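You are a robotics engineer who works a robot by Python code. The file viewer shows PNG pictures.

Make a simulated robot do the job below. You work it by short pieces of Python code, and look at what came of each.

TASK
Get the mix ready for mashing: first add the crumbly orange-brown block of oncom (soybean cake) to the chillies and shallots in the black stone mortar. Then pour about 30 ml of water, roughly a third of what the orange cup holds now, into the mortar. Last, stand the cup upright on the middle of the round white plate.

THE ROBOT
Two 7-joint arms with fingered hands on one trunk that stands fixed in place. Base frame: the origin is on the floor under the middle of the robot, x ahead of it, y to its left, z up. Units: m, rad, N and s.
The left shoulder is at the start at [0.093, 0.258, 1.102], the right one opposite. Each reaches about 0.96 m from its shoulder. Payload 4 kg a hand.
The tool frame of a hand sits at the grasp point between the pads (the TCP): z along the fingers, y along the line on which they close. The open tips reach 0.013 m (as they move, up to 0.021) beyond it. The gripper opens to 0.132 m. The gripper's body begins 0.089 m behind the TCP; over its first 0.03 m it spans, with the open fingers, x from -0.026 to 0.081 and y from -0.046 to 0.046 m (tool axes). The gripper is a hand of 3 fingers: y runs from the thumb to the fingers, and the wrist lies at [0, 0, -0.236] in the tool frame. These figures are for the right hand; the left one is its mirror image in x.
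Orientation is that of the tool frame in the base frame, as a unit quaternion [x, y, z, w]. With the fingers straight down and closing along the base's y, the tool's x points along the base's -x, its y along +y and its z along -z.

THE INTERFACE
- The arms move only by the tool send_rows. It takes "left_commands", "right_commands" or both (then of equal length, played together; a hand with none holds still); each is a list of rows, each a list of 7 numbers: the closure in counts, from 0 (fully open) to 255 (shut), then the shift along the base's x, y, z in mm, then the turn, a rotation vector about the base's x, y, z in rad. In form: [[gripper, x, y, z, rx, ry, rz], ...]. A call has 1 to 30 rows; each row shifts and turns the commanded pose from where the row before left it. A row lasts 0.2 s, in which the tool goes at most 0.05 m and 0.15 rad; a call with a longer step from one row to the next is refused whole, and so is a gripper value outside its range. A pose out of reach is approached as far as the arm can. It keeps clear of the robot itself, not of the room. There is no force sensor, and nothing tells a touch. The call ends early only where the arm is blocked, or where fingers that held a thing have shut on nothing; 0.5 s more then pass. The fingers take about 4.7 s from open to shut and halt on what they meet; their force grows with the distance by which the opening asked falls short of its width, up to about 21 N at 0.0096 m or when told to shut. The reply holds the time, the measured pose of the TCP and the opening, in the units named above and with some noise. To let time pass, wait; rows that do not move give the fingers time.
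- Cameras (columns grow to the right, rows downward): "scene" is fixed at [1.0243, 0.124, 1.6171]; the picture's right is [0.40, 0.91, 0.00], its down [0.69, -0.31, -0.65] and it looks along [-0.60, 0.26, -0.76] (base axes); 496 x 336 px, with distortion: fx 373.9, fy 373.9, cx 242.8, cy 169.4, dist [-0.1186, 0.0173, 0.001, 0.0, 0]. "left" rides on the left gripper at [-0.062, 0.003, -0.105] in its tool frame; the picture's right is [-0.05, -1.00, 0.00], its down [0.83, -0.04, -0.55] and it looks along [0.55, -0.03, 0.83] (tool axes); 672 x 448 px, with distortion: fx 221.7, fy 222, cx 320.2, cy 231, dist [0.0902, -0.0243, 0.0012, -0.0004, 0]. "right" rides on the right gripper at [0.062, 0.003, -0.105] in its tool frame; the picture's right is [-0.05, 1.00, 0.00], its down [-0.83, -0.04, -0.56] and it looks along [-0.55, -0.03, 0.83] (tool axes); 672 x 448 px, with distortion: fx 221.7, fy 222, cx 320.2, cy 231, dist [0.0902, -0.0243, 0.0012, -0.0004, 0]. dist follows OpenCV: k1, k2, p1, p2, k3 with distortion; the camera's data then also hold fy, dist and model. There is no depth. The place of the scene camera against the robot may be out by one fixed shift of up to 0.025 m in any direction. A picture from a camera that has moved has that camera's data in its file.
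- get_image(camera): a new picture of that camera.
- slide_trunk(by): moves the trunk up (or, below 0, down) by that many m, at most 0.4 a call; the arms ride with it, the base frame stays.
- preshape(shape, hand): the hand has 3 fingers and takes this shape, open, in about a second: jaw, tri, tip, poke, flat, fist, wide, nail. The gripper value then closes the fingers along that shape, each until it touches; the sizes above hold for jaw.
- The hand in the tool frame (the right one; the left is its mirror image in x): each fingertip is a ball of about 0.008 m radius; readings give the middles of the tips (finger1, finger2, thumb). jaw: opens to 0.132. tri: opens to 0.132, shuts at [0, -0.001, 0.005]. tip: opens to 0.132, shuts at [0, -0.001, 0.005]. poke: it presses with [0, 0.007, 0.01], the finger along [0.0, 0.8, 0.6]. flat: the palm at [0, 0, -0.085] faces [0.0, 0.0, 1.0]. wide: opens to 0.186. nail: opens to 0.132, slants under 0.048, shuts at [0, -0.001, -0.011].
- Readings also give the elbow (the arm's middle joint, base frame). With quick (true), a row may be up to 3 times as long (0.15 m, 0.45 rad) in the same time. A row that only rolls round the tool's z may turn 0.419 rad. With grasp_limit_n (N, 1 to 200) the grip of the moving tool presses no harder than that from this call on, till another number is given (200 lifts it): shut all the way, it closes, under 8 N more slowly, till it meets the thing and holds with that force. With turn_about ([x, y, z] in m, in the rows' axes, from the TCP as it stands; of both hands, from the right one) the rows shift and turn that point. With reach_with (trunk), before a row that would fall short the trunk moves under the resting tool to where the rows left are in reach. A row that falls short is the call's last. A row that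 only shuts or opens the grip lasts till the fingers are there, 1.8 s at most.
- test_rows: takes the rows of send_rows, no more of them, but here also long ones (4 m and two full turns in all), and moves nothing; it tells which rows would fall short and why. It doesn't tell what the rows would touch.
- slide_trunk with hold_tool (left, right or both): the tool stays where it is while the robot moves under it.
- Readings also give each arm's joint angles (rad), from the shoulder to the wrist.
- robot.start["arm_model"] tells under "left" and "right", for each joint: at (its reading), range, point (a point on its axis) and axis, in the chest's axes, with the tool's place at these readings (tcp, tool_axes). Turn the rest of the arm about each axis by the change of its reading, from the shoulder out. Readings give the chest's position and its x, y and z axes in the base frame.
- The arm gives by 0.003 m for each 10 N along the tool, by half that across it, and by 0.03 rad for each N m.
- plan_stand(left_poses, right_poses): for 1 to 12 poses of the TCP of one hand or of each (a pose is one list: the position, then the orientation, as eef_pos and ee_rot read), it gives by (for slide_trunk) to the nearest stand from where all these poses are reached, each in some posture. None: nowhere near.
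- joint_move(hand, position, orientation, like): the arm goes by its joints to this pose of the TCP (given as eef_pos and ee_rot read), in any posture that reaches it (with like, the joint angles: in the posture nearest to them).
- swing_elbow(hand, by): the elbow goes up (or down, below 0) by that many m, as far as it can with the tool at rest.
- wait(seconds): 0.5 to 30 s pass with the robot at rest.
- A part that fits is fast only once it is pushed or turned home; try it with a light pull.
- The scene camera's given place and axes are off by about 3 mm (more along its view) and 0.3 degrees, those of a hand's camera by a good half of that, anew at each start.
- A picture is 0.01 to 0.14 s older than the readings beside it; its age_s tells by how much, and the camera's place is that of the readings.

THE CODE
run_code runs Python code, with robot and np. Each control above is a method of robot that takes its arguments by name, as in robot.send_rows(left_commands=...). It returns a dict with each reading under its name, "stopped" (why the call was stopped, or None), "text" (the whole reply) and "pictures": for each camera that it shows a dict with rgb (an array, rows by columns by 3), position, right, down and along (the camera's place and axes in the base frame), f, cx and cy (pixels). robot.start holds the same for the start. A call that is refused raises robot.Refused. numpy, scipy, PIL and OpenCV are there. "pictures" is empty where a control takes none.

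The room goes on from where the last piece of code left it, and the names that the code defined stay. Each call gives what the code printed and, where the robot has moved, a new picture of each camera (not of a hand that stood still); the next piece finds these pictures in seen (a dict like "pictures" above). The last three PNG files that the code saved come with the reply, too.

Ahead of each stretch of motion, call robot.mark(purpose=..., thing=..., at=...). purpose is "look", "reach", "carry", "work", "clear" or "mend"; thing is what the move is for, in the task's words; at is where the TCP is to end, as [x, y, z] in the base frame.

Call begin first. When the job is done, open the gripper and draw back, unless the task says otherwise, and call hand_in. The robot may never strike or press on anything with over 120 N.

Request:
begin()

```text
The code runs in /workdir/runs/start0.
clock: 0.0
left_eef_pos: [0.3391, 0.5143, 1.1333]
left_ee_rot: [-0.001, 1.0, -0.001, -0.001]
left_opening: 0.1318
left_shape: jaw
left_fingertips: [[-0.012, 0.074, 0.0048], [0.0115, 0.0745, 0.0048], [0.0, -0.0762, 0.0038]]
left_joint angles: [1.04, 2.201, -0.44, 1.838, -1.018, 1.845, -1.599]
left_elbow: [-0.0208, 0.5436, 1.255]
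right_eef_pos: [0.4847, 0.0711, 1.1311]
right_ee_rot: [-0.002, 1.0, -0.001, -0.002]
right_opening: 0.132
right_shape: jaw
right_fingertips: [[0.0125, 0.0732, 0.0053], [-0.0121, 0.0738, 0.0048], [-0.0006, -0.0749, 0.0039]]
right_joint angles: [2.082, 0.124, -1.119, 1.662, 1.897, -2.011, 0.098]
right_elbow: [0.4192, -0.2725, 1.2027]
trunk travel left (down, up): [-0.146, 0.315]
chest position: [0.058, 0.0013, 1.1101]
chest axes: [[0.9671, -0.0002, -0.2546], [-0.0004, 1.0, -0.0022], [0.2546, 0.0022, 0.9671]]
at 0 s; pictures: scene, right, left
```

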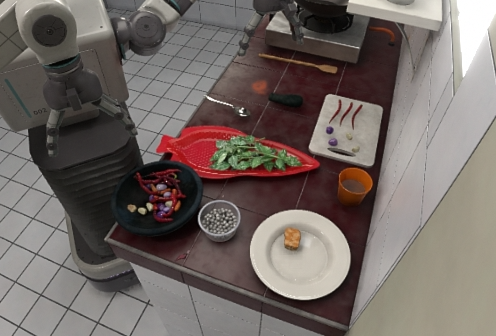

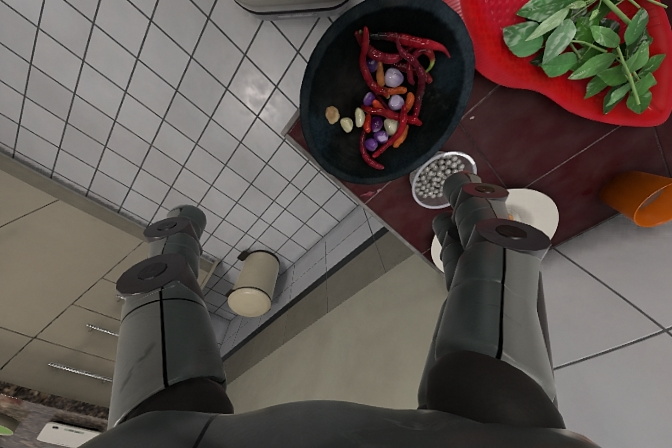

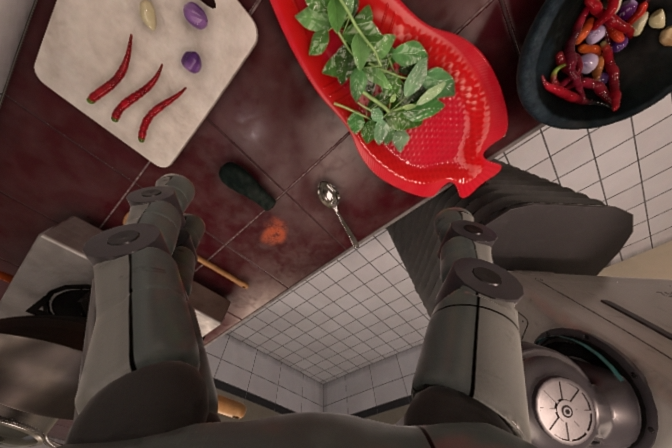

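```python
import cv2
from PIL import Image
S=robot.start
print(S.keys())
for k,v in S['pictures'].items():
    print(k,{a:(b if a!='rgb' else b.shape) for a,b in v.items()})
print(S['arm_model'])
def up(p,name,box=None,s=3):
    im=p['rgb'] if isinstance(p,dict) else p
    if box: im=im[box[1]:box[3],box[0]:box[2]]
    Image.fromarray(cv2.resize(im,None,fx=s,fy=s,interpolation=cv2.INTER_CUBIC)).save(name)
up(S['pictures']['scene'],'a.png',s=3)
up(S['pictures']['right'],'b.png',s=2)
up(S['pictures']['left'],'c.png',s=2)
```

```text
dict_keys(['stopped', 'text', 'clock', 'left_eef_pos', 'left_ee_rot', 'left_opening', 'left_shape', 'left_fingertips', 'left_joint angles', 'left_elbow', 'right_eef_pos', 'right_ee_rot', 'right_opening', 'right_shape', 'right_fingertips', 'right_joint angles', 'right_elbow', 'trunk travel left (down, up)', 'chest position', 'chest axes', 'pictures', 'arm_model'])
scene {'position': array([1.0243, 0.124 , 1.6171]), 'right': array([0.4041, 0.9147, 0.    ]), 'down': array([ 0.6946, -0.3069, -0.6506]), 'along': array([-0.5952,  0.2629, -0.7594]), 'f': 373.9, 'cx': 242.8, 'cy': 169.4, 'fy': 373.9, 'dist': array([-0.1186,  0.0173,  0.001 ,  0.    ,  0.    ]), 'model': 'radial', 'age_s': 0.03, 'rgb': (336, 496, 3)}
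right {'position': array([0.4239, 0.0749, 1.2356]), 'right': array([ 4.990e-02,  9.987e-01, -7.000e-04]), 'down': array([ 0.8321, -0.0412,  0.5531]), 'along': array([ 0.5524, -0.0282, -0.8331]), 'f': 221.7, 'cx': 320.2, 'cy': 231.0, 'fy': 222.0, 'dist': array([ 0.0902, -0.0243,  0.0012, -0.0004,  0.    ]), 'model': 'radial', 'age_s': 0.041, 'rgb': (448, 672, 3)}
left {'position': array([0.4002, 0.5188, 1.2385]), 'right': array([ 5.330e-02, -9.986e-01,  8.000e-04]), 'down': array([-0.83  , -0.0438,  0.5561]), 'along': array([-0.5552, -0.0304, -0.8311]), 'f': 221.7, 'cx': 320.2, 'cy': 231.0, 'fy': 222.0, 'dist': array([ 0.0902, -0.0243,  0.0012, -0.0004,  0.    ]), 'model': 'radial', 'age_s': 0.035, 'rgb': (448, 672, 3)}
{'left': {'at': [1.04022, 2.20016, -0.43947, 1.8387, -1.0177, 1.84516, -1.59925], 'range': [[-1.15192, 2.96706], [-0.40143, 2.56563], [-2.56563, 2.56563], [0.03491, 2.51327], [-2.86234, 2.86234], [-2.00713, 2.00713], [-3.00197, 3.00197]], 'point': [[0.0356, 0.1822, 0.0005], [0.0356, 0.2558, 0.0007], [-0.0163, 0.3381, 0.031], [-0.1137, 0.5379, 0.121], [-0.0204, 0.5677, 0.1958], [0.1993, 0.5095, 0.3251], [0.2134, 0.5096, 0.2719]], 'axis': [[0.0006, -1.0, -0.0021], [0.5028, -0.0015, 0.8644], [0.5093, -0.8075, -0.2977], [0.4182, 0.5345, -0.7345], [-0.8601, -0.027, -0.5094], [-0.0288, 0.9996, -0.0043], [-0.2572, -0.0033, 0.9664]], 'slides': [False, False, False, False, False, False, False], 'tcp': [0.2601, 0.5102, 0.0967], 'tool_axes': [[-0.9664, -0.0005, -0.2572], [-0.0013, 1.0, 0.003], [0.2572, 0.0033, -0.9664]]}, 'right': {'at': [2.08148, 0.12462, -1.11876, 1.66208, 1.89717, -2.01027, 0.09809], 'range': [[-1.15192, 2.96706], [-0.40143, 2.56563], [-2.56563, 2.56563], [0.03491, 2.51327], [-2.86234, 2.86234], [-2.00713, 2.00713], [-3.00197, 3.00197]], 'point':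 [[0.0358, -0.187, -0.0003], [0.0359, -0.2606, -0.0004], [0.1239, -0.2733, 0.0493], [0.3256, -0.2749, 0.1791], [0.3289, -0.1691, 0.2422], [0.3419, 0.065, 0.3579], [0.356, 0.0652, 0.3047]], 'axis': [[0.0006, -1.0, -0.0021], [0.492, 0.0021, -0.8706], [0.8639, -0.1249, 0.4879], [-0.4896, -0.4353, 0.7555], [-0.1964, 0.8992, 0.3909], [0.9617, 0.0988, 0.2558], [0.2568, 0.003, -0.9665]], 'slides': [False, False, False, False, False, False, False], 'tcp': [0.4026, 0.0657, 0.1295], 'tool_axes': [[-0.9665, -0.0009, -0.2568], [-0.0016, 1.0, 0.0027], [0.2568, 0.003, -0.9665]]}}
at 0 s; pictures: a.png, b.png, c.png
```

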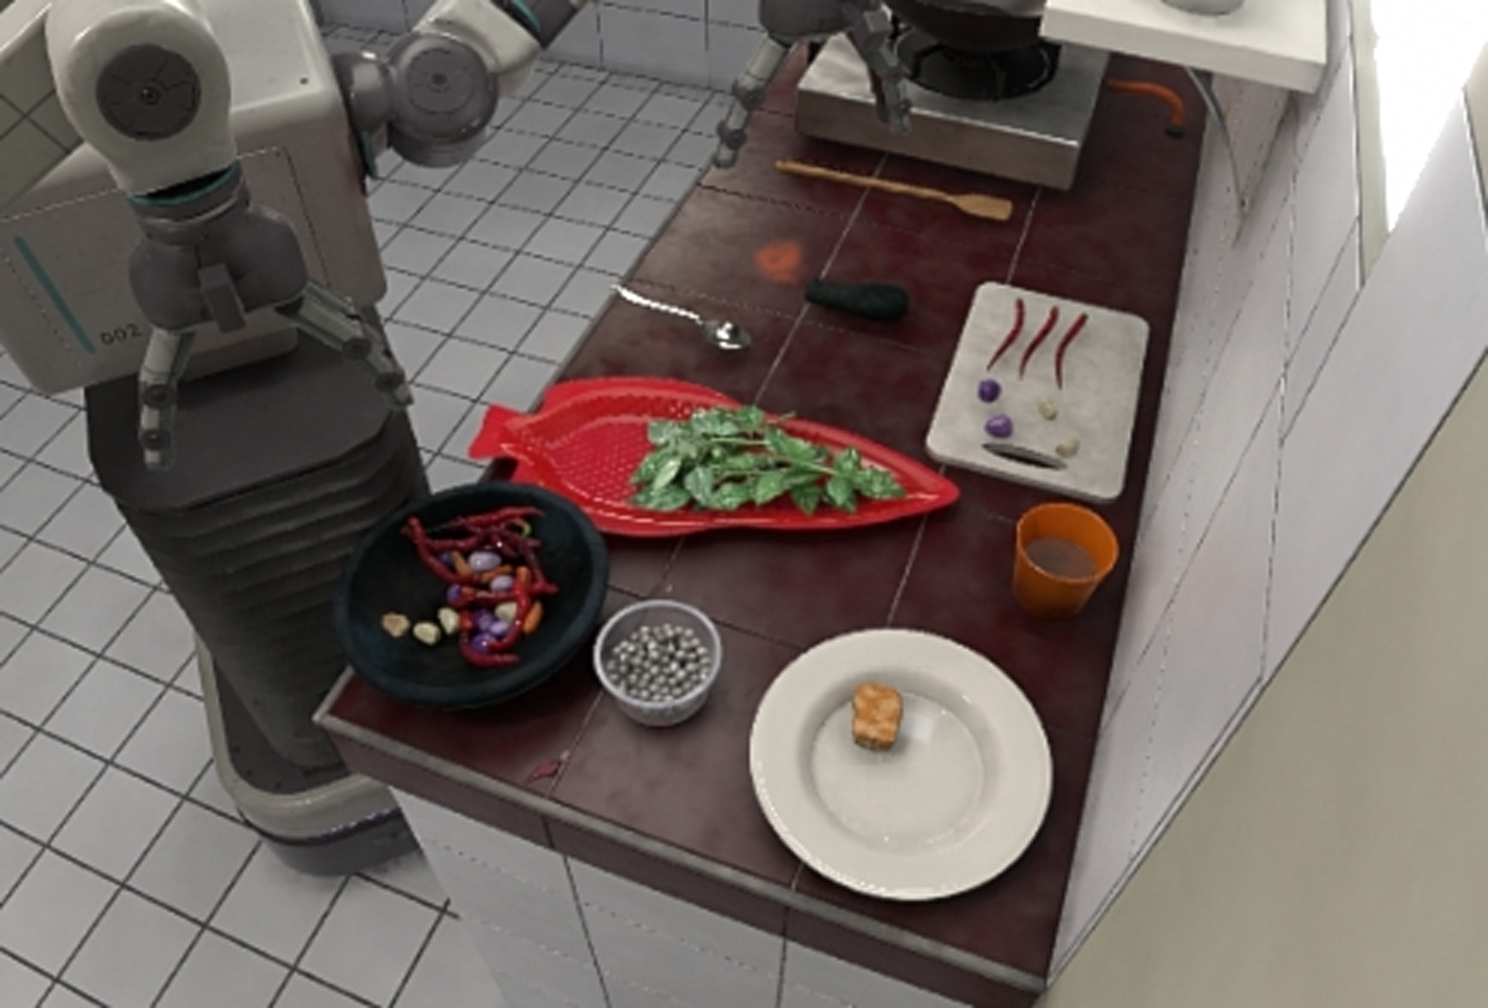

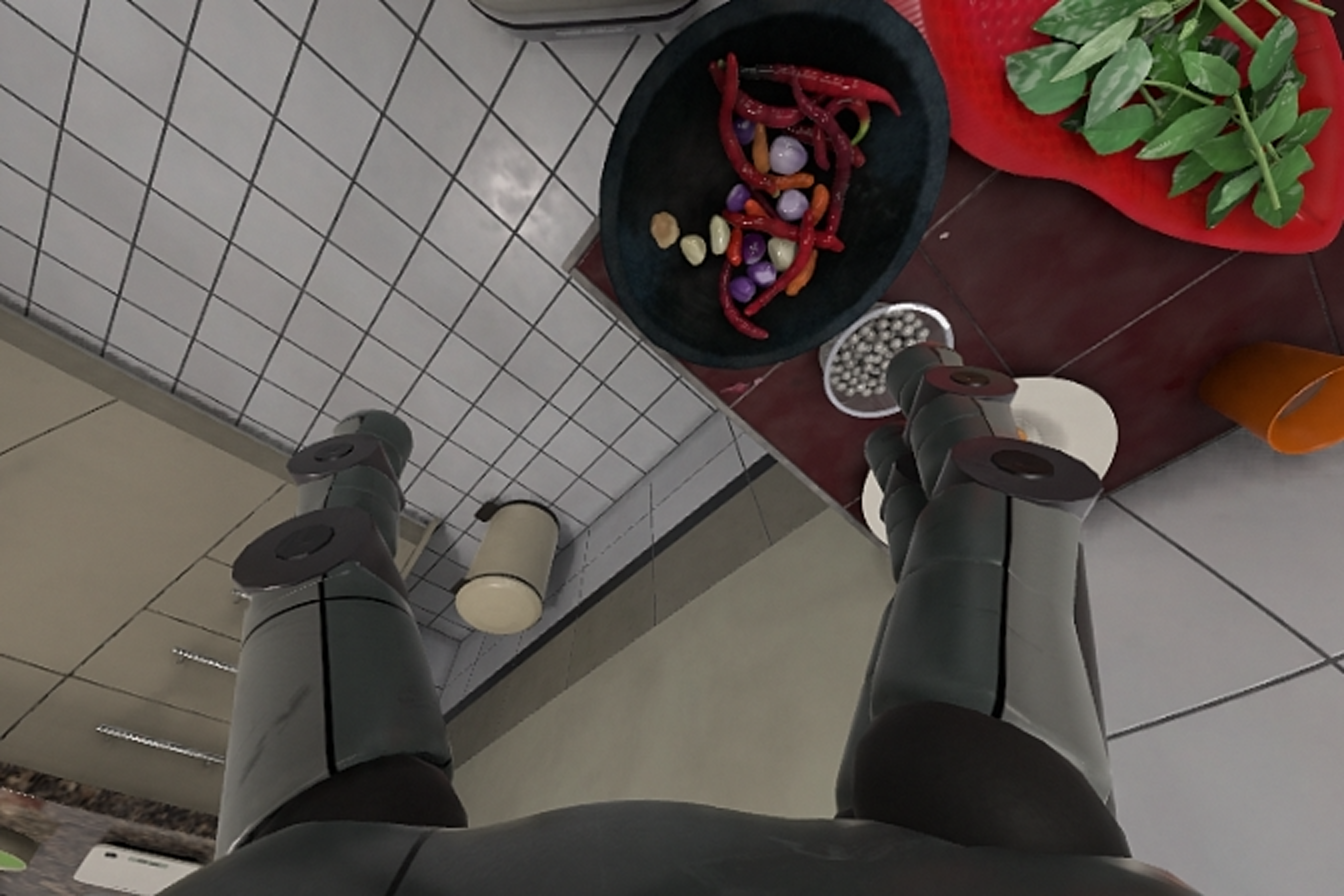

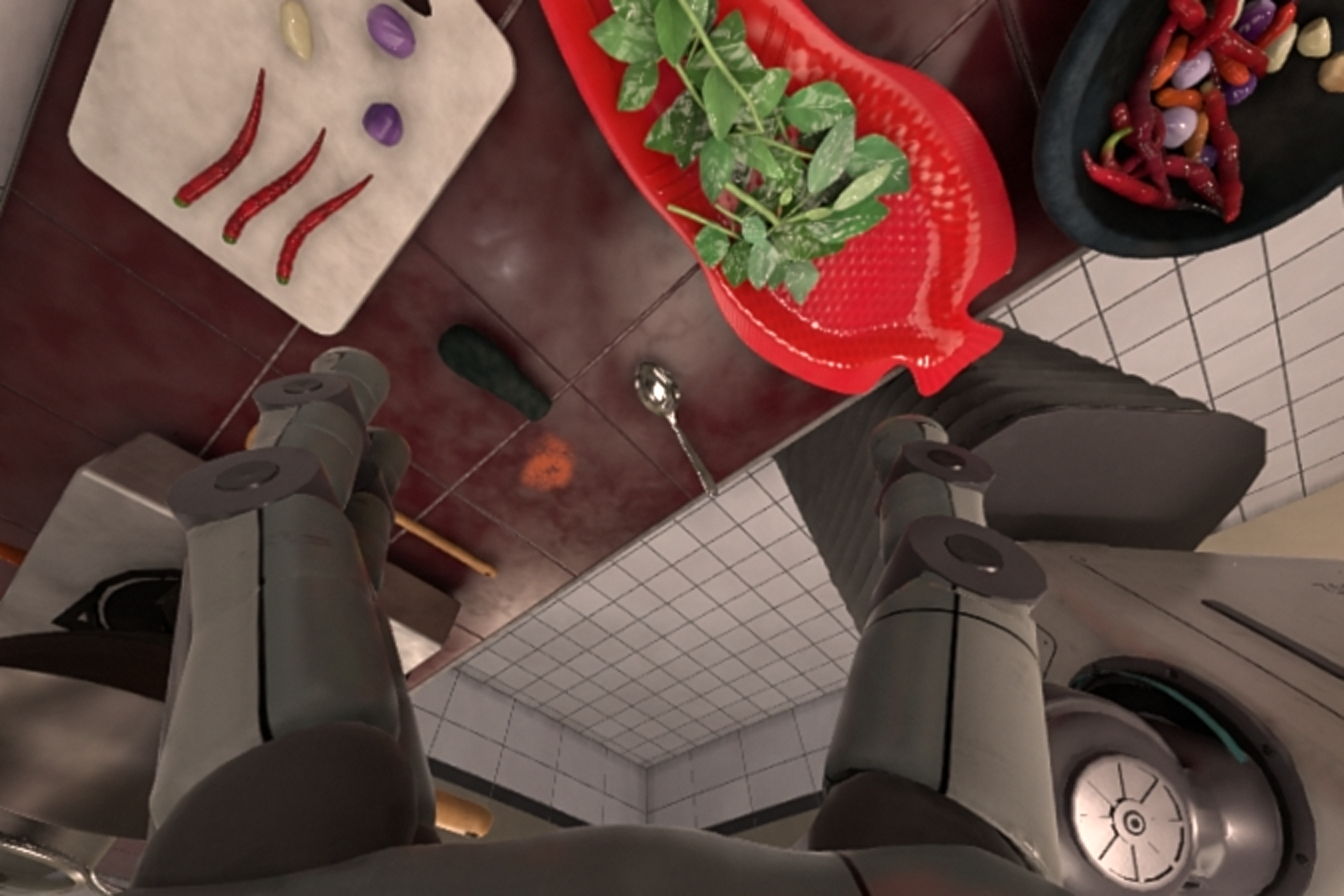

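```python
from scipy.spatial.transform import Rotation as R
from scipy.optimize import least_squares
np.set_printoptions(precision=4,suppress=True,linewidth=150)
def Kof(p): return np.array([[p['f'],0,p['cx']],[0,p['fy'],p['cy']],[0,0,1.]])
def Rc(p): return np.array([p['right'],p['down'],p['along']])
def ray(p,uv):
    x=cv2.undistortPointsIter(np.array([[uv]],float),Kof(p),np.array(p['dist'],float),None,None,(3,100,1e-9))[0,0]
    d=Rc(p).T@np.array([x[0],x[1],1.]); return np.array(p['position'],float),d/np.linalg.norm(d)
def proj(p,X):
    X=np.atleast_2d(X).astype(float)
    c=(X-p['position'])@Rc(p).T
    x=c[:,0]/c[:,2];y=c[:,1]/c[:,2];k1,k2,p1,p2,k3=p['dist'];r2=x*x+y*y
    f=1+k1*r2+k2*r2*r2
    xd=x*f+2*p1*x*y+p2*(r2+2*x*x); yd=y*f+p1*(r2+2*y*y)+2*p2*x*y
    return np.c_[p['f']*xd+p['cx'],p['fy']*yd+p['cy']]
def tri(obs):
    A=np.zeros((3,3));b=np.zeros(3);rs=[ray(p,uv) for p,uv in obs]
    for o,d in rs:
        M=np.eye(3)-np.outer(d,d);A+=M;b+=M@o
    X=np.linalg.solve(A,b)
    return X,[np.linalg.norm(np.cross(X-o,d)) for o,d in rs]
def onz(p,uv,z):
    o,d=ray(p,uv);return o+d*(z-o[2])/d[2]
P0=S['pictures'];sc,rc,lc=P0['scene'],P0['right'],P0['left']
def u(x,y,s): return ((x+.5)/s-.5,(y+.5)/s-.5)
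F={'ginger':dict(s=(395,625),r=(664,229),l=(1336,74)),
'garlic1':dict(s=(427,632),r=(693,249),l=(1315,38)),
'shal':dict(s=(484,561),r=(788,154),l=(1179,126)),
'shal2':dict(s=(502,584),r=(792,205),l=(1192,70)),
'bs1':dict(s=(989,390),l=(383,124)),
'bs2':dict(s=(999,426),l=(391,30)),
'spoon':dict(s=(727,335),l=(656,388)),
'stain':dict(s=(779,260),l=(548,463)),
'corner':dict(s=(316,718),r=(566,267)),
'speck':dict(s=(669,588),r=(944,235)),
'red':dict(s=(545,771),r=(736,388)),
'ch1':dict(s=(1019,298),l=(181,201)),
'ch3':dict(s=(1086,315),l=(283,280)),
}
C=dict(s=(sc,3),r=(rc,2),l=(lc,2))
for k,f in F.items():
    X,e=tri([(C[c][0],u(*f[c],C[c][1])) for c in f]);print(k,X,np.array(e))
    if 'r' in f and 'l' in f: print('   rl',*tri([(C[c][0],u(*f[c],C[c][1])) for c in 'rl']))
up(sc,'a.png',(230,150,400,310),8)
up(sc,'b.png',(90,140,260,280),8)
up(rc,'c.png',(400,120,672,290),5)
```

```text
ginger [0.4594 0.0897 0.876 ] [0.0114 0.0051 0.0096]
   rl [0.4644 0.0895 0.8636] [np.float64(0.0014642861601099999), np.float64(0.0014642861601102545)]
garlic1 [0.4742 0.1117 0.8723] [0.0117 0.0048 0.0105]
   rl [0.48   0.1115 0.8588] [np.float64(0.0007554909649713012), np.float64(0.0007554909649713224)]
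shal [0.4234 0.1726 0.874 ] [0.0107 0.0046 0.0092]
   rl [0.4275 0.1735 0.8625] [np.float64(0.00012893095328617813), np.float64(0.00012893095328621928)]
shal2 [0.4512 0.1804 0.8717] [0.0111 0.0053 0.0097]
   rl [0.4562 0.1816 0.8594] [np.float64(0.0008691519345456777), np.float64(0.0008691519345457162)]
bs1 [0.4035 0.6778 0.8731] [0.0039 0.0039]
bs2 [0.4468 0.6622 0.8698] [0.0041 0.0041]
spoon [0.2206 0.4871 0.8564] [0.0109 0.0109]
stain [0.1326 0.5906 0.8606] [0.0126 0.0126]
corner [0.4901 0.0072 0.8499] [0.0043 0.0043]
speck [0.485  0.3038 0.8496] [0.0035 0.0035]
red [0.6027 0.1563 0.8453] [0.0006 0.0006]
ch1 [0.3634 0.7345 0.9534] [0.0186 0.0186]
ch3 [0.2933 0.8574 0.8091] [0.0263 0.0263]
at 0 s; pictures: a.png, b.png, c.png
```

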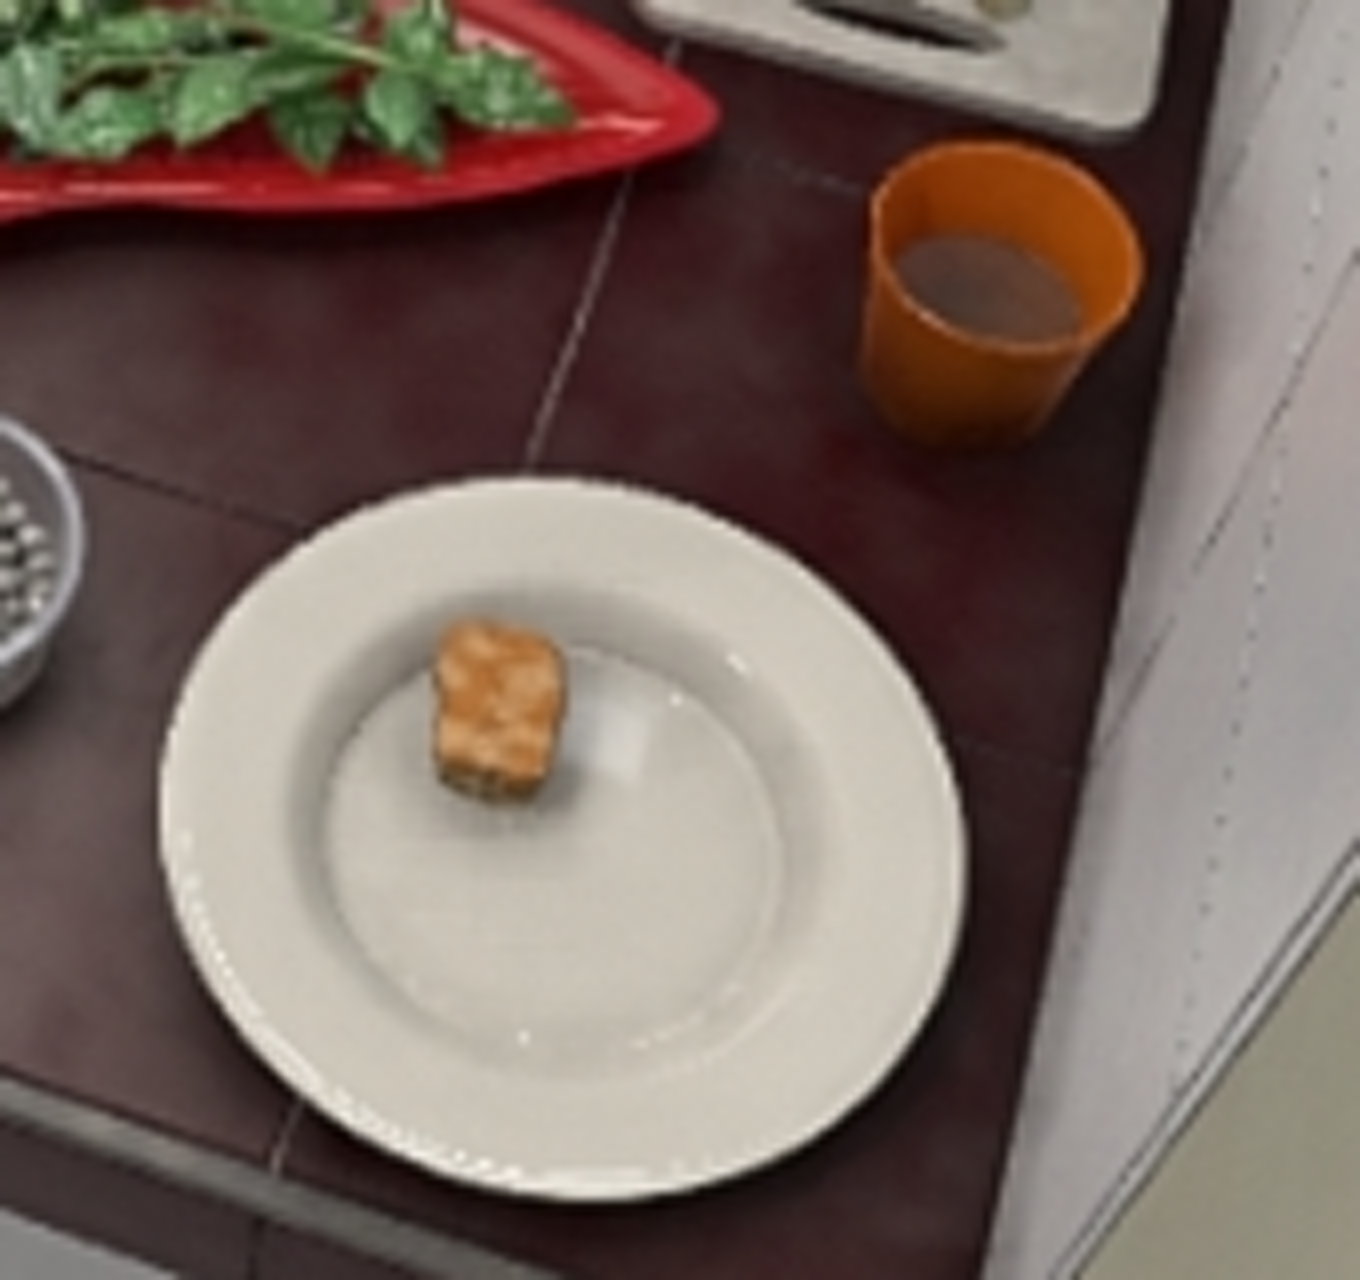

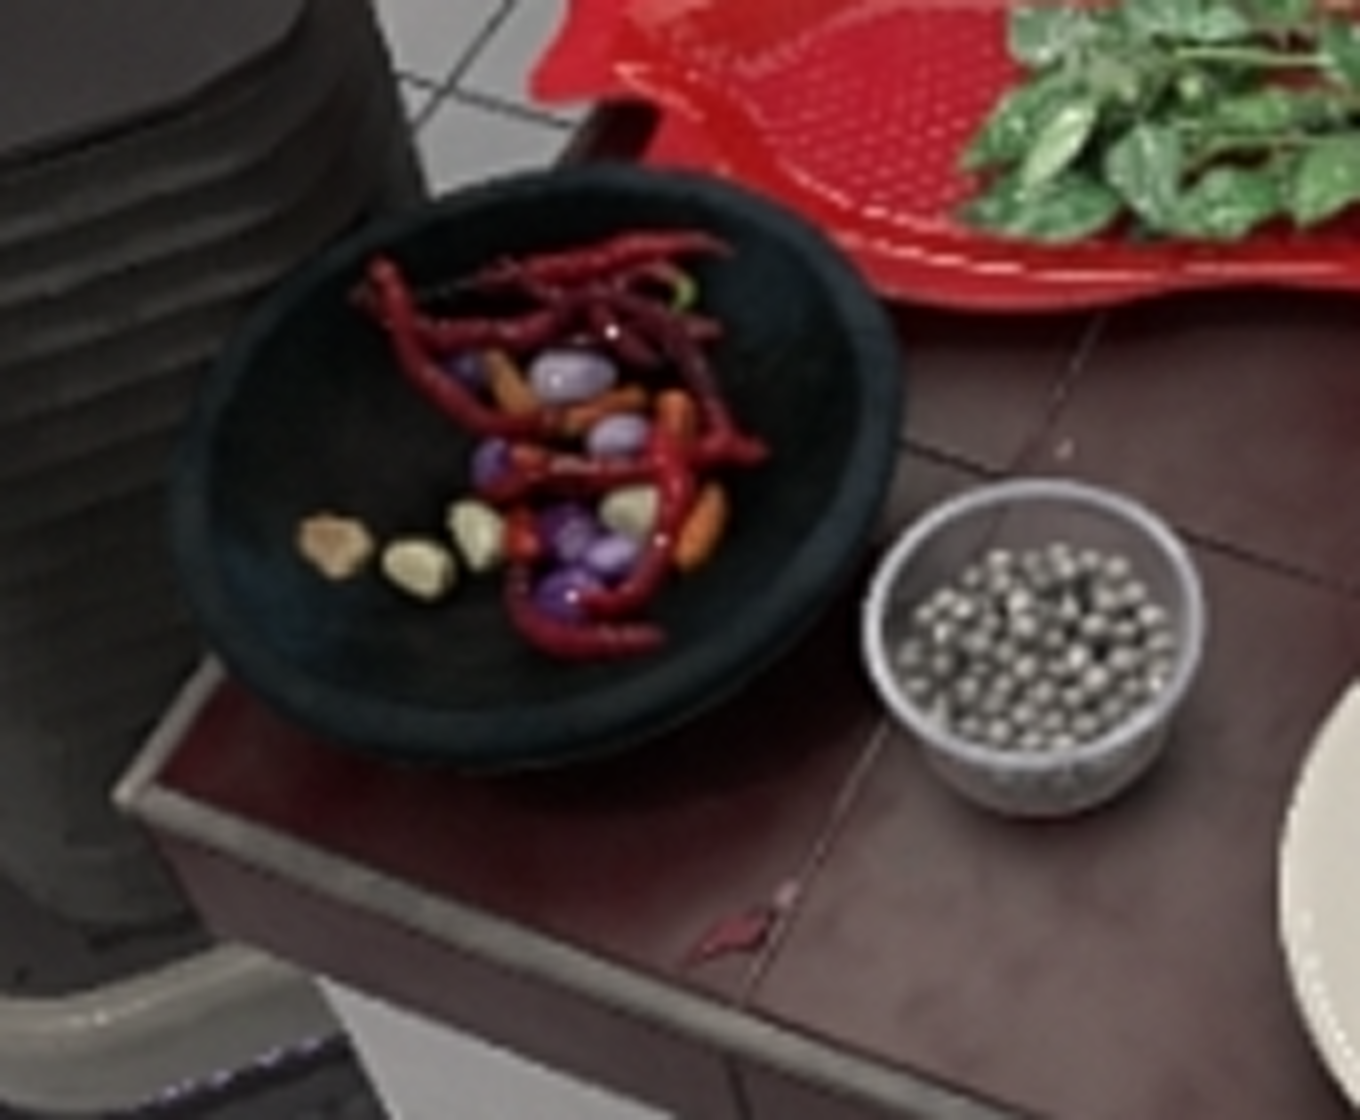

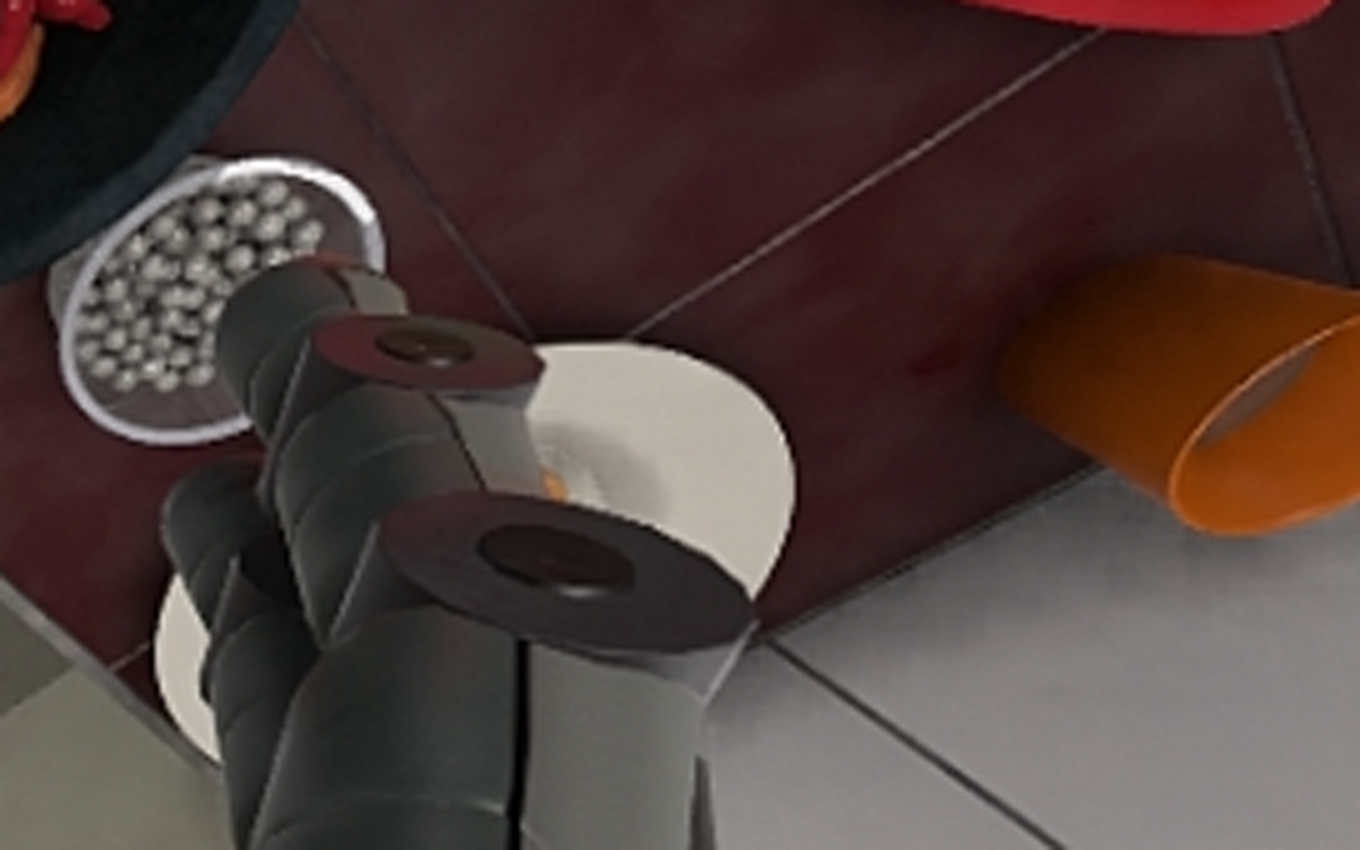

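```python
F['ch1']['l'],F['ch3']['l']=(283,280),(181,201)
F['ch2']=dict(s=(1056,307),l=(230,239))
F['ch1t']=dict(s=(988,369),l=(372,175))
F['ch2t']=dict(s=(1021,379),l=(324,128))
F['ch3t']=dict(s=(1060,389),l=(262,68))
F['sph']=dict(s=(613,287),l=(713,496))
F['spat']=dict(s=(778,164),l=(495,574))
flat=['stain','speck','corner','red']
def adj(p,x):
    q=dict(p);q['position']=p['position']+x[:3];M=R.from_rotvec(x[3:6]).as_matrix()
    for k in('right','down','along'):q[k]=M@p[k]
    return q
keys=list(F)
def tipw(r,h,i): return np.array(r[h+'_eef_pos'])+R.from_quat(r[h+'_ee_rot']).apply(r[h+'_fingertips'][i])
def res(x):
    cs=dict(s=adj(sc,x[0:6]),r=adj(rc,x[6:12]),l=adj(lc,x[12:18]));o=[]
    for i,k in enumerate(keys):
        X=x[19+3*i:22+3*i]
        for c in F[k]: o+=list((proj(cs[c],X)[0]-u(*F[k][c],C[c][1]))/0.6)
        if k in flat:o.append((X[2]-x[18])/0.001)
    o+=list(x[0:3]/0.02)+list(x[3:6]/0.005)+list(x[6:9]/0.002)+list(x[9:12]/0.003)+list(x[12:15]/0.002)+list(x[15:18]/0.003)
    return o
x0=np.r_[np.zeros(18),0.84,np.concatenate([tri([(C[c][0],u(*F[k][c],C[c][1])) for c in F[k]])[0] for k in keys])]
s=least_squares(res,x0,loss='soft_l1');print(s.x[:19],s.cost)
cov=np.linalg.inv(s.jac.T@s.jac);print(np.sqrt(np.diag(cov))[:19])
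for i,k in enumerate(keys):print(k,s.x[19+3*i:22+3*i])
XS=s.x[:6];sca=adj(sc,XS);rca=adj(rc,s.x[6:12]);lca=adj(lc,s.x[12:18]);ZC=s.x[18]
for h in('left','right'):
    for i in range(3):print(h,i,(proj(sca,tipw(S,h,i))+.5)*3-.5)
# average several pictures to cut the grain
def avg(cam,n=8):
    ps=[robot.get_image(camera=cam)['pictures'][cam] for _ in range(n)]
    p=dict(ps[0]);p['rgb']=np.mean([q['rgb'] for q in ps],0).round().astype(np.uint8)
    for k in('position','right','down','along'):p[k]=np.mean([q[k] for q in ps],0)
    return p
sc0=adj(avg('scene',10),XS)
up(sc0,'a.png',(325,155,390,215),18)
up(sc0,'b.png',(265,215,335,290),16)
```

```text
[ 0.0182  0.0062 -0.0084 -0.0034 -0.0027 -0.0037 -0.0005  0.0001 -0.     -0.0001  0.0003 -0.0001  0.0003 -0.0001  0.0001  0.0006  0.      0.0016
  0.8194] 7.596006474361729
[0.0068 0.0056 0.0056 0.005  0.0051 0.004  0.0017 0.002  0.0018 0.0029 0.0029 0.0028 0.0017 0.002  0.0018 0.0029 0.0028 0.003  0.0042]
ginger [0.4645 0.0895 0.863 ]
garlic1 [0.4801 0.1118 0.8589]
shal [0.428  0.1738 0.8625]
shal2 [0.4564 0.1818 0.859 ]
bs1 [0.4052 0.6986 0.836 ]
bs2 [0.4526 0.6798 0.8365]
spoon [0.2182 0.4936 0.8318]
stain [0.1131 0.6079 0.8194]
corner [0.4947 0.0061 0.8193]
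speck [0.4901 0.3175 0.8194]
red [0.6141 0.1618 0.8193]
ch1 [0.2962 0.8066 0.8373]
ch3 [0.3463 0.8604 0.8334]
ch2 [0.3231 0.8362 0.8346]
ch1t [0.3746 0.7173 0.8316]
ch2t [0.3996 0.7427 0.83  ]
ch3t [0.4284 0.7712 0.8305]
sph [0.0794 0.4154 0.8218]
spat [-0.0536  0.6834  0.8333]
left 0 [[898.5396 125.0128]]
left 1 [[884.7363 111.1966]]
left 2 [[723.6607 156.56  ]]
right 0 [[388.1192 371.6632]]
right 1 [[397.4809 395.0839]]
right 2 [[157.3906 454.2768]]
at 0 s; pictures: a.png, b.png
```

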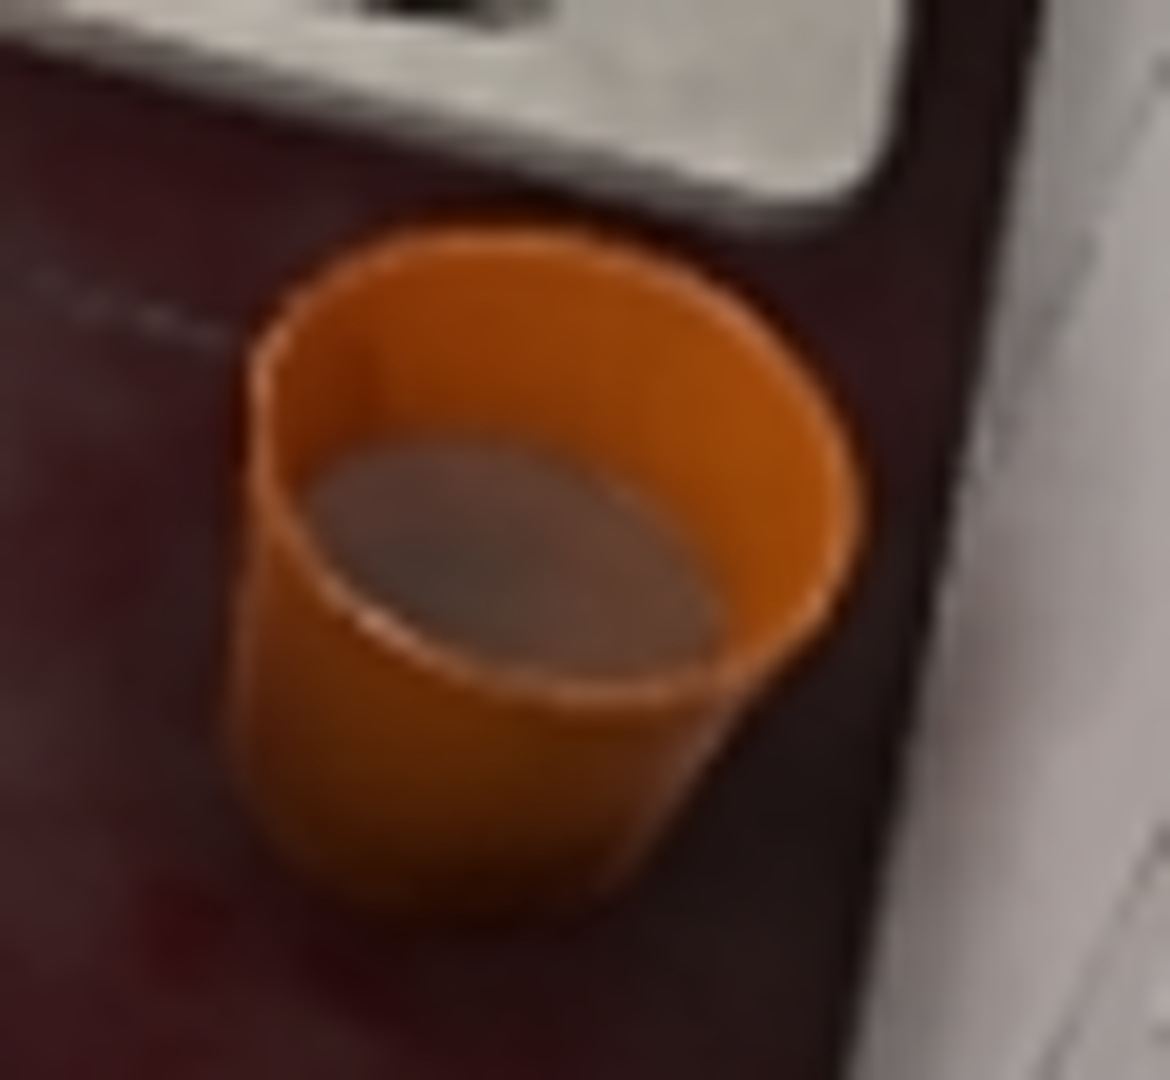

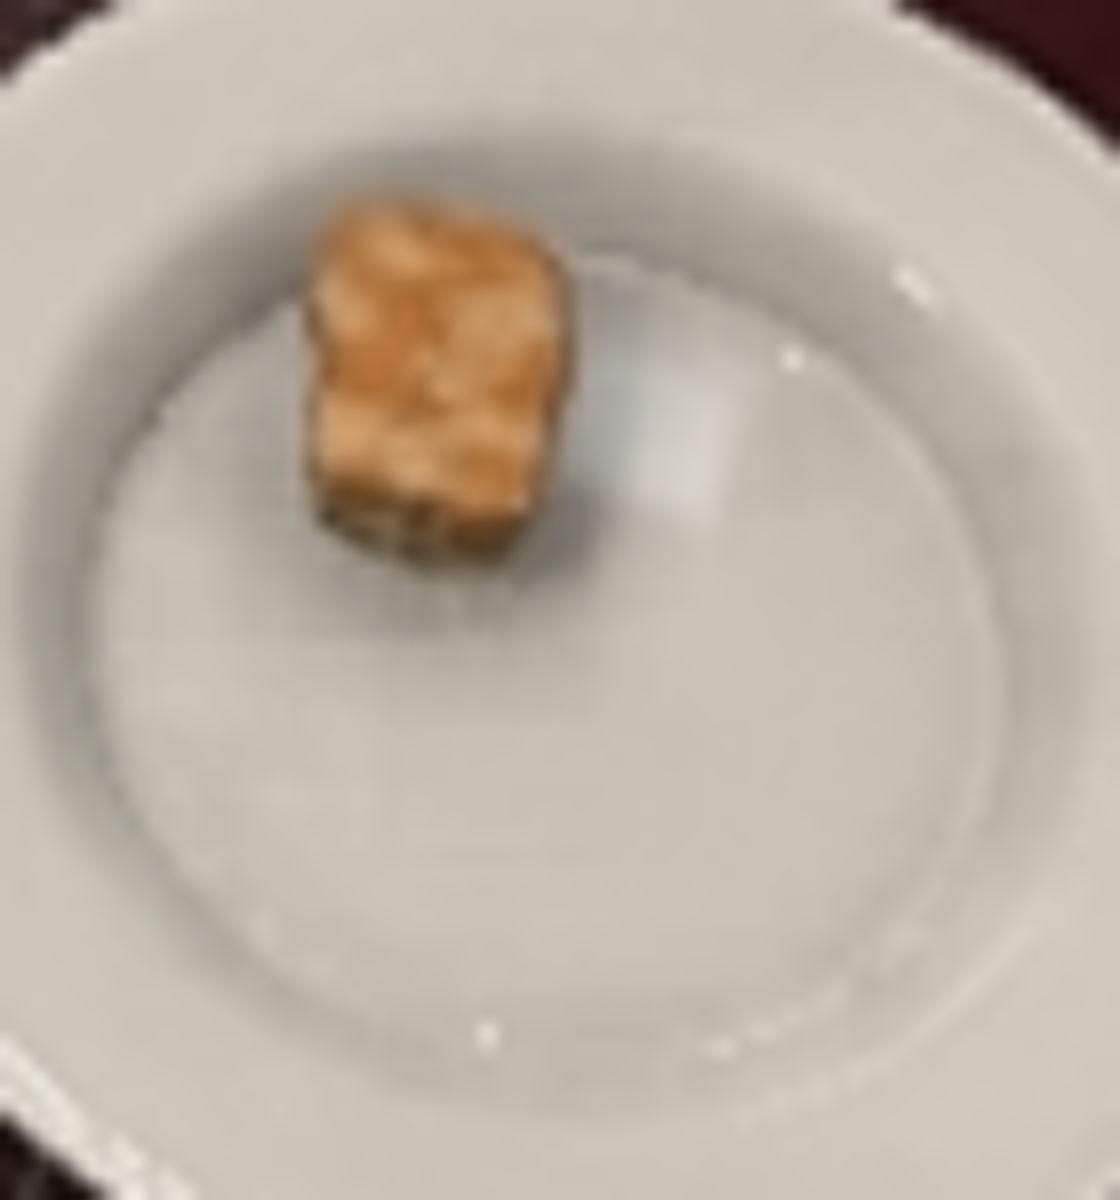

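```python
def uc(pts,box,s): return [((x+.5)/s-.5+box[0],(y+.5)/s-.5+box[1]) for x,y in pts]
def circ(c,r,n=360):
    t=np.linspace(0,2*np.pi,n);return np.c_[c[0]+r*np.cos(t),c[1]+r*np.sin(t),np.full(n,c[2])]
def fitc(obs,x0,z=None):
    def f(x):
        zz=x[3] if z is None else z
        return [np.linalg.norm(onz(p,uv,zz)[:2]-x[:2])-x[2] for p,pts in obs for uv in pts]
    s=least_squares(f,x0[:4 if z is None else 3]);return s.x,np.std(s.fun)
cup_s=uc([(500,238),(400,250),(320,295),(260,380),(270,480),(370,620),(480,678),(600,695),(720,680),(810,615),(852,510),(810,395),(700,290),(600,250)],(325,155),18)
cup_r=uc([(1355,320),(1280,355),(1215,412),(1180,465),(1175,500),(1210,530),(1280,524),(1350,495)],(400,120),5)
print('cup rim',fitc([(sca,cup_s),(rca,cup_r)],[.6,.6,.04,.9]))
wat_s=uc([(305,500),(360,455),(450,432),(550,450),(640,500),(700,565),(725,630)],(325,155),18)
for z in(.84,.85,.86,.87):print('water',z,fitc([(sca,wat_s)],[.6,.6,.04],z))
bot_s=uc([(235,760),(270,845),(350,905),(450,930),(540,920),(610,885)],(325,155),18)
bot_r=uc([(1160,257),(1100,268),(1040,305),(1000,360),(1010,400)],(400,120),5)
print('cup bot',fitc([(sca,bot_s),(rca,bot_r)],[.6,.65,.03,.82]))
pl_s=uc([(540,477),(400,495),(300,545),(200,660),(160,790),(190,940),(300,1095),(450,1178),(600,1200),(760,1165),(900,1050),(965,870),(930,730),(850,620),(700,515)],(230,150),8)
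pl_r=uc([(560,343),(640,343),(720,367),(775,420),(795,490),(780,565),(170,585),(156,650),(175,715),(210,755)],(400,120),5)
print('plate',fitc([(sca,pl_s),(rca,pl_r)],[.7,.4,.12,.84]))
pf_s=uc([(600,250),(750,300),(900,430),(985,600),(1000,720),(930,880),(300,305),(160,420),(95,600),(130,790),(260,940),(487,1035),(720,1030)],(265,215),16)
for z in(.82,.825,.83):print('plate floor',z,fitc([(sca,pf_s)],[.7,.4,.06],z))
mo_s=uc([(600,163),(450,195),(300,285),(200,410),(172,520),(215,655),(330,740),(480,765),(640,720),(790,610),(880,490),(902,370),(850,265),(740,190)],(90,140),8)
mo_r=uc([(600,200),(620,115),(680,35),(890,8),(935,65),(949,140),(930,225),(880,295),(810,350),(735,368),(660,345),(612,280)],(0,0),2)
mo_l=uc([(1090,5),(1050,80),(1034,160),(1055,225),(1110,254),(1190,255),(1270,228),(1340,188)],(0,0),2)
print('mortar',fitc([(sca,mo_s),(rca,mo_r),(lca,mo_l)],[.45,.15,.12,.88]))
be_s=uc([(1040,485),(930,525),(870,630),(920,725),(1030,770),(1150,720),(1198,610),(1150,520)],(90,140),8)
be_r=uc([(280,162),(180,185),(100,255),(65,350),(100,420),(180,438),(375,230),(345,180)],(400,120),5)
print('bowl',fitc([(sca,be_s),(rca,be_r)],[.55,.25,.05,.87]))
on=uc([(335,195),(570,240),(535,515),(310,470)],(265,215),16)
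for z in(.845,.85):print('oncom',np.array([onz(sca,p,z) for p in on]))
print('wall',[onz(sca,u(*p,3),ZC) for p in[(1046,985),(1100,720),(1150,450),(1205,110)]])
print('edge',[onz(sca,u(*p,3),ZC) for p in[(316,718),(613,290),(720,160)]])
print('tray tip',onz(sca,u(960,492,3),.85),'board',[onz(sca,u(*p,3),.83) for p in[(927,452),(1118,500),(1148,318),(982,282)]])
print('stove',[onz(sca,u(*p,3),.83) for p in[(798,135),(1070,190)]])
for z in(1.1,1.2,1.3):print('shelf',[onz(sca,u(*p,3),z) for p in[(1042,38),(1315,92)]])
```

```text
cup rim (array([0.6291, 0.6204, 0.0405, 0.8887]), np.float64(0.0009153257459855896))
water 0.84 (array([0.6213, 0.6293, 0.0327]), np.float64(0.00032079263996457046))
water 0.85 (array([0.6268, 0.6228, 0.0323]), np.float64(0.00031661919816846804))
water 0.86 (array([0.6323, 0.6164, 0.0318]), np.float64(0.00031244575637291906))
water 0.87 (array([0.6378, 0.6099, 0.0314]), np.float64(0.0003082723145762475))
cup bot (array([0.6283, 0.6199, 0.0306, 0.8182]), np.float64(0.0009595974372999678))
plate (array([0.7226, 0.4141, 0.1146, 0.8428]), np.float64(0.0015196938736857374))
plate floor 0.82 (array([0.7198, 0.4155, 0.0656]), np.float64(0.0008067168927465003))
plate floor 0.825 (array([0.7218, 0.4137, 0.0652]), np.float64(0.0008016023656890623))
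plate floor 0.83 (array([0.7239, 0.4119, 0.0647]), np.float64(0.0007964878386316127))
mortar (array([0.4598, 0.1585, 0.1125, 0.8746]), np.float64(0.003592808266571749))
bowl (array([0.5778, 0.2752, 0.0486, 0.867 ]), np.float64(0.000815860803157369))
oncom [[0.6539 0.4131 0.845 ]
 [0.6752 0.4412 0.845 ]
 [0.7132 0.414  0.845 ]
 [0.6933 0.388  0.845 ]]
oncom [[0.6564 0.4112 0.85  ]
 [0.6776 0.4392 0.85  ]
 [0.7153 0.4122 0.85  ]
 [0.6956 0.3863 0.85  ]]
wall [array([0.9145, 0.4262, 0.8194]), array([0.7553, 0.5844, 0.8194]), array([0.5282, 0.8111, 0.8194]), array([0.031 , 1.3084, 0.8194])]
edge [array([0.4947, 0.0052, 0.8194]), array([0.0824, 0.4146, 0.8194]), array([-0.1108,  0.6299,  0.8194])]
tray tip [0.5193 0.5901 0.85  ] board [array([0.4489, 0.6002, 0.83  ]), array([0.5747, 0.7331, 0.83  ]), array([0.3738, 0.9269, 0.83  ]), array([0.2486, 0.7912, 0.83  ])]
stove [array([-0.1088,  0.7397,  0.83  ]), array([0.1363, 0.9938, 0.83  ])]
shelf [array([0.2215, 0.8286, 1.1   ]), array([0.4017, 1.0176, 1.1   ])]
shelf [array([0.3829, 0.6913, 1.2   ]), array([0.5277, 0.8431, 1.2   ])]
shelf [array([0.5443, 0.554 , 1.3   ]), array([0.6537, 0.6687, 1.3   ])]
at 0 s; pictures: none, as the robot has not moved
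```

```python
def ab(X):return np.array([(X[0]+X[1])/2**.5,(X[1]-X[0])/2**.5,X[2]])
def onwall(p,uv):
    o,d=ray(p,uv);return o+d*(1.34-o[0]-o[1])/(d[0]+d[1])
for q in[(1315,92),(1322,62),(1243,215)]:print(ab(onwall(sca,u(*q,3))))
AM=S['arm_model']
def fk(h,q,r=S):
    m=AM[h];M=np.eye(3);t=np.zeros(3);pts=[]
    for i in range(7):
        p=np.array(m['point'][i]);a=np.array(m['axis'][i]);a=a/np.linalg.norm(a)
        pts.append(M@p+t)
        Q=R.from_rotvec(a*(q[i]-m['at'][i])).as_matrix()
        t=M@(p-Q@p)+t;M=M@Q
    Cx=np.array(r['chest axes']).T;c=np.array(r['chest position'])
    return Cx@(M@np.array(m['tcp'])+t)+c,R.from_matrix(Cx@M@np.array(m['tool_axes']).T),np.array(pts)@Cx.T+c
print(fk('left',S['left_joint angles'])[0],fk('left',S['left_joint angles'])[2])
def ori(head,pitch,roll=0):
    return R.from_euler('z',head,degrees=True)*R.from_euler('x',roll,degrees=True)*R.from_euler('y',90+pitch,degrees=True)
def ik(h,p,Rt,q0,r=S):
    lo,hi=np.array(AM[h]['range']).T
    def f(q):
        a,b,_=fk(h,q,r);return np.r_[(a-p)*100,(b*Rt.inv()).as_rotvec()*20,(q-q0)*.1]
    s=least_squares(f,np.clip(q0,lo+.011,hi-.011),bounds=(lo+.01,hi-.01));return s.x,np.linalg.norm(s.fun[:6])
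def sim(way,q,r=S):
    p,Q,_=fk('left',q,r)
    for n,(pp,QQ) in way:
        pp=np.array(pp);w=(QQ*Q.inv()).as_rotvec();em=0
        for t in np.linspace(0,1,7)[1:]:
            q,e=ik('left',p+(pp-p)*t,R.from_rotvec(w*t)*Q,q,r);em=max(e,em)
        p,Q=pp,QQ;pts=fk('left',q,r)[2];print(n,q.round(2),round(em,2),'elb',pts[3].round(2),'wr',pts[5].round(2))
way=[('pre',([.685,.414,.94],ori(-34,90))),('onc',([.685,.414,.845],ori(-34,90))),('up',([.66,.39,.96],ori(-34,90))),('mor',([.46,.16,.90],ori(-34,90))),
('precup',([.56,.55,.95],ori(40,40))),('cup',([.629,.62,.86],ori(40,40))),('lift',([.6,.58,.96],ori(40,40))),('prep',([.44,.2,.95],ori(-35,40))),('pour',([.43,.19,.95],ori(-35,95))),('back',([.44,.2,.95],ori(-35,40))),('plate',([.722,.414,.87],ori(5,40)))]
sim(way,np.array(S['left_joint angles']))
print(robot.plan_stand(left_poses=[list(p)+list(Q.as_quat()) for n,(p,Q) in way])['text'])
print(robot.plan_stand(right_poses=[[.685,.414,.845]+list(ori(-34,90).as_quat())])['text'])
rows=[];p=np.array(S['left_eef_pos']);Q=R.from_quat(S['left_ee_rot'])
for n,(pp,QQ) in way:
    rows.append([0]+list((np.array(pp)-p)*1000)+list((QQ*Q.inv()).as_rotvec()));p,Q=np.array(pp),QQ
rr=[[0,-60,-240,0,0,0,0]]+[[0]*7]*(len(rows)-1)
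print(robot.test_rows(left_commands=rows,right_commands=rr)['text'])
```

```text
[0.9475 0.088  1.2636]
[0.9475 0.1045 1.2767]
[0.9475 0.1965 1.0984]
[0.3339 0.5121 1.1363] [[ 0.0925  0.1835  1.1011]
 [ 0.0925  0.2571  1.1012]
 [ 0.05    0.3394  1.1435]
 [-0.0215  0.5393  1.2551]
 [ 0.0877  0.5694  1.3036]
 [ 0.3333  0.5118  1.3727]
 [ 0.3333  0.5118  1.3177]]
pre [-0.61  2.48  0.38  1.12 -0.74  1.29 -2.17] 0.0 elb [0.32 0.46 1.26] wr [0.68 0.41 1.18]
onc [-0.76  2.47  0.37  1.14 -0.75  1.12 -2.16] 0.0 elb [0.34 0.46 1.22] wr [0.68 0.41 1.08]
up [-0.5   2.47  0.37  1.26 -0.77  1.29 -2.09] 0.0 elb [0.3  0.46 1.28] wr [0.66 0.39 1.2 ]
mor [-0.36  2.56  0.55  2.06 -0.96  0.99 -1.29] 0.0 elb [0.28 0.43 1.32] wr [0.46 0.16 1.14]
precup [ 0.24  2.28 -0.24  2.07 -2.05  0.81  0.06] 0.0 elb [0.13 0.52 1.32] wr [0.42 0.43 1.1 ]
cup [-0.21  2.12 -0.01  1.73 -2.21  0.69  0.06] 0.0 elb [0.2  0.55 1.25] wr [0.49 0.5  1.01]
lift [ 0.14  2.25 -0.17  1.9  -1.97  0.76 -0.07] 0.0 elb [0.15 0.52 1.31] wr [0.46 0.46 1.11]
prep [ 0.95  1.82 -0.7   2.5  -1.56  0.58 -1.38] 1.57 elb [0.07 0.59 1.17] wr [0.31 0.31 1.11]
pour [-0.19  2.51  0.49  2.1  -0.86  1.16 -1.4 ] 0.29 elb [0.24 0.45 1.34] wr [0.45 0.18 1.19]
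back [ 0.95  1.82 -0.71  2.5  -1.56  0.58 -1.38] 1.57 elb [0.07 0.59 1.17] wr [0.31 0.31 1.11]
plate [ 1.03  1.21 -0.74  1.73 -2.27  0.92 -0.95] 0.0 elb [0.21 0.57 1.02] wr [0.54 0.4  1.02]
by: 0.1
by: None
left hand would fall short: row 8, 9, 10 (row 8: joint 4 at its end (1 is at the shoulder); short by 0.093 m and 0.279 rad; another posture of the arm reaches the last pose; with reach_with the robot looks for a place from which the rows are in reach)
left fingertips at the last pose, as now bent (base frame): [[0.725, 0.488, 0.878], [0.71, 0.487, 0.86], [0.73, 0.339, 0.869]]
right fingertips at the last pose, as now bent (base frame): [[0.412, -0.097, 1.127], [0.436, -0.097, 1.127], [0.424, -0.246, 1.128]]
at 0 s; pictures: scene
```

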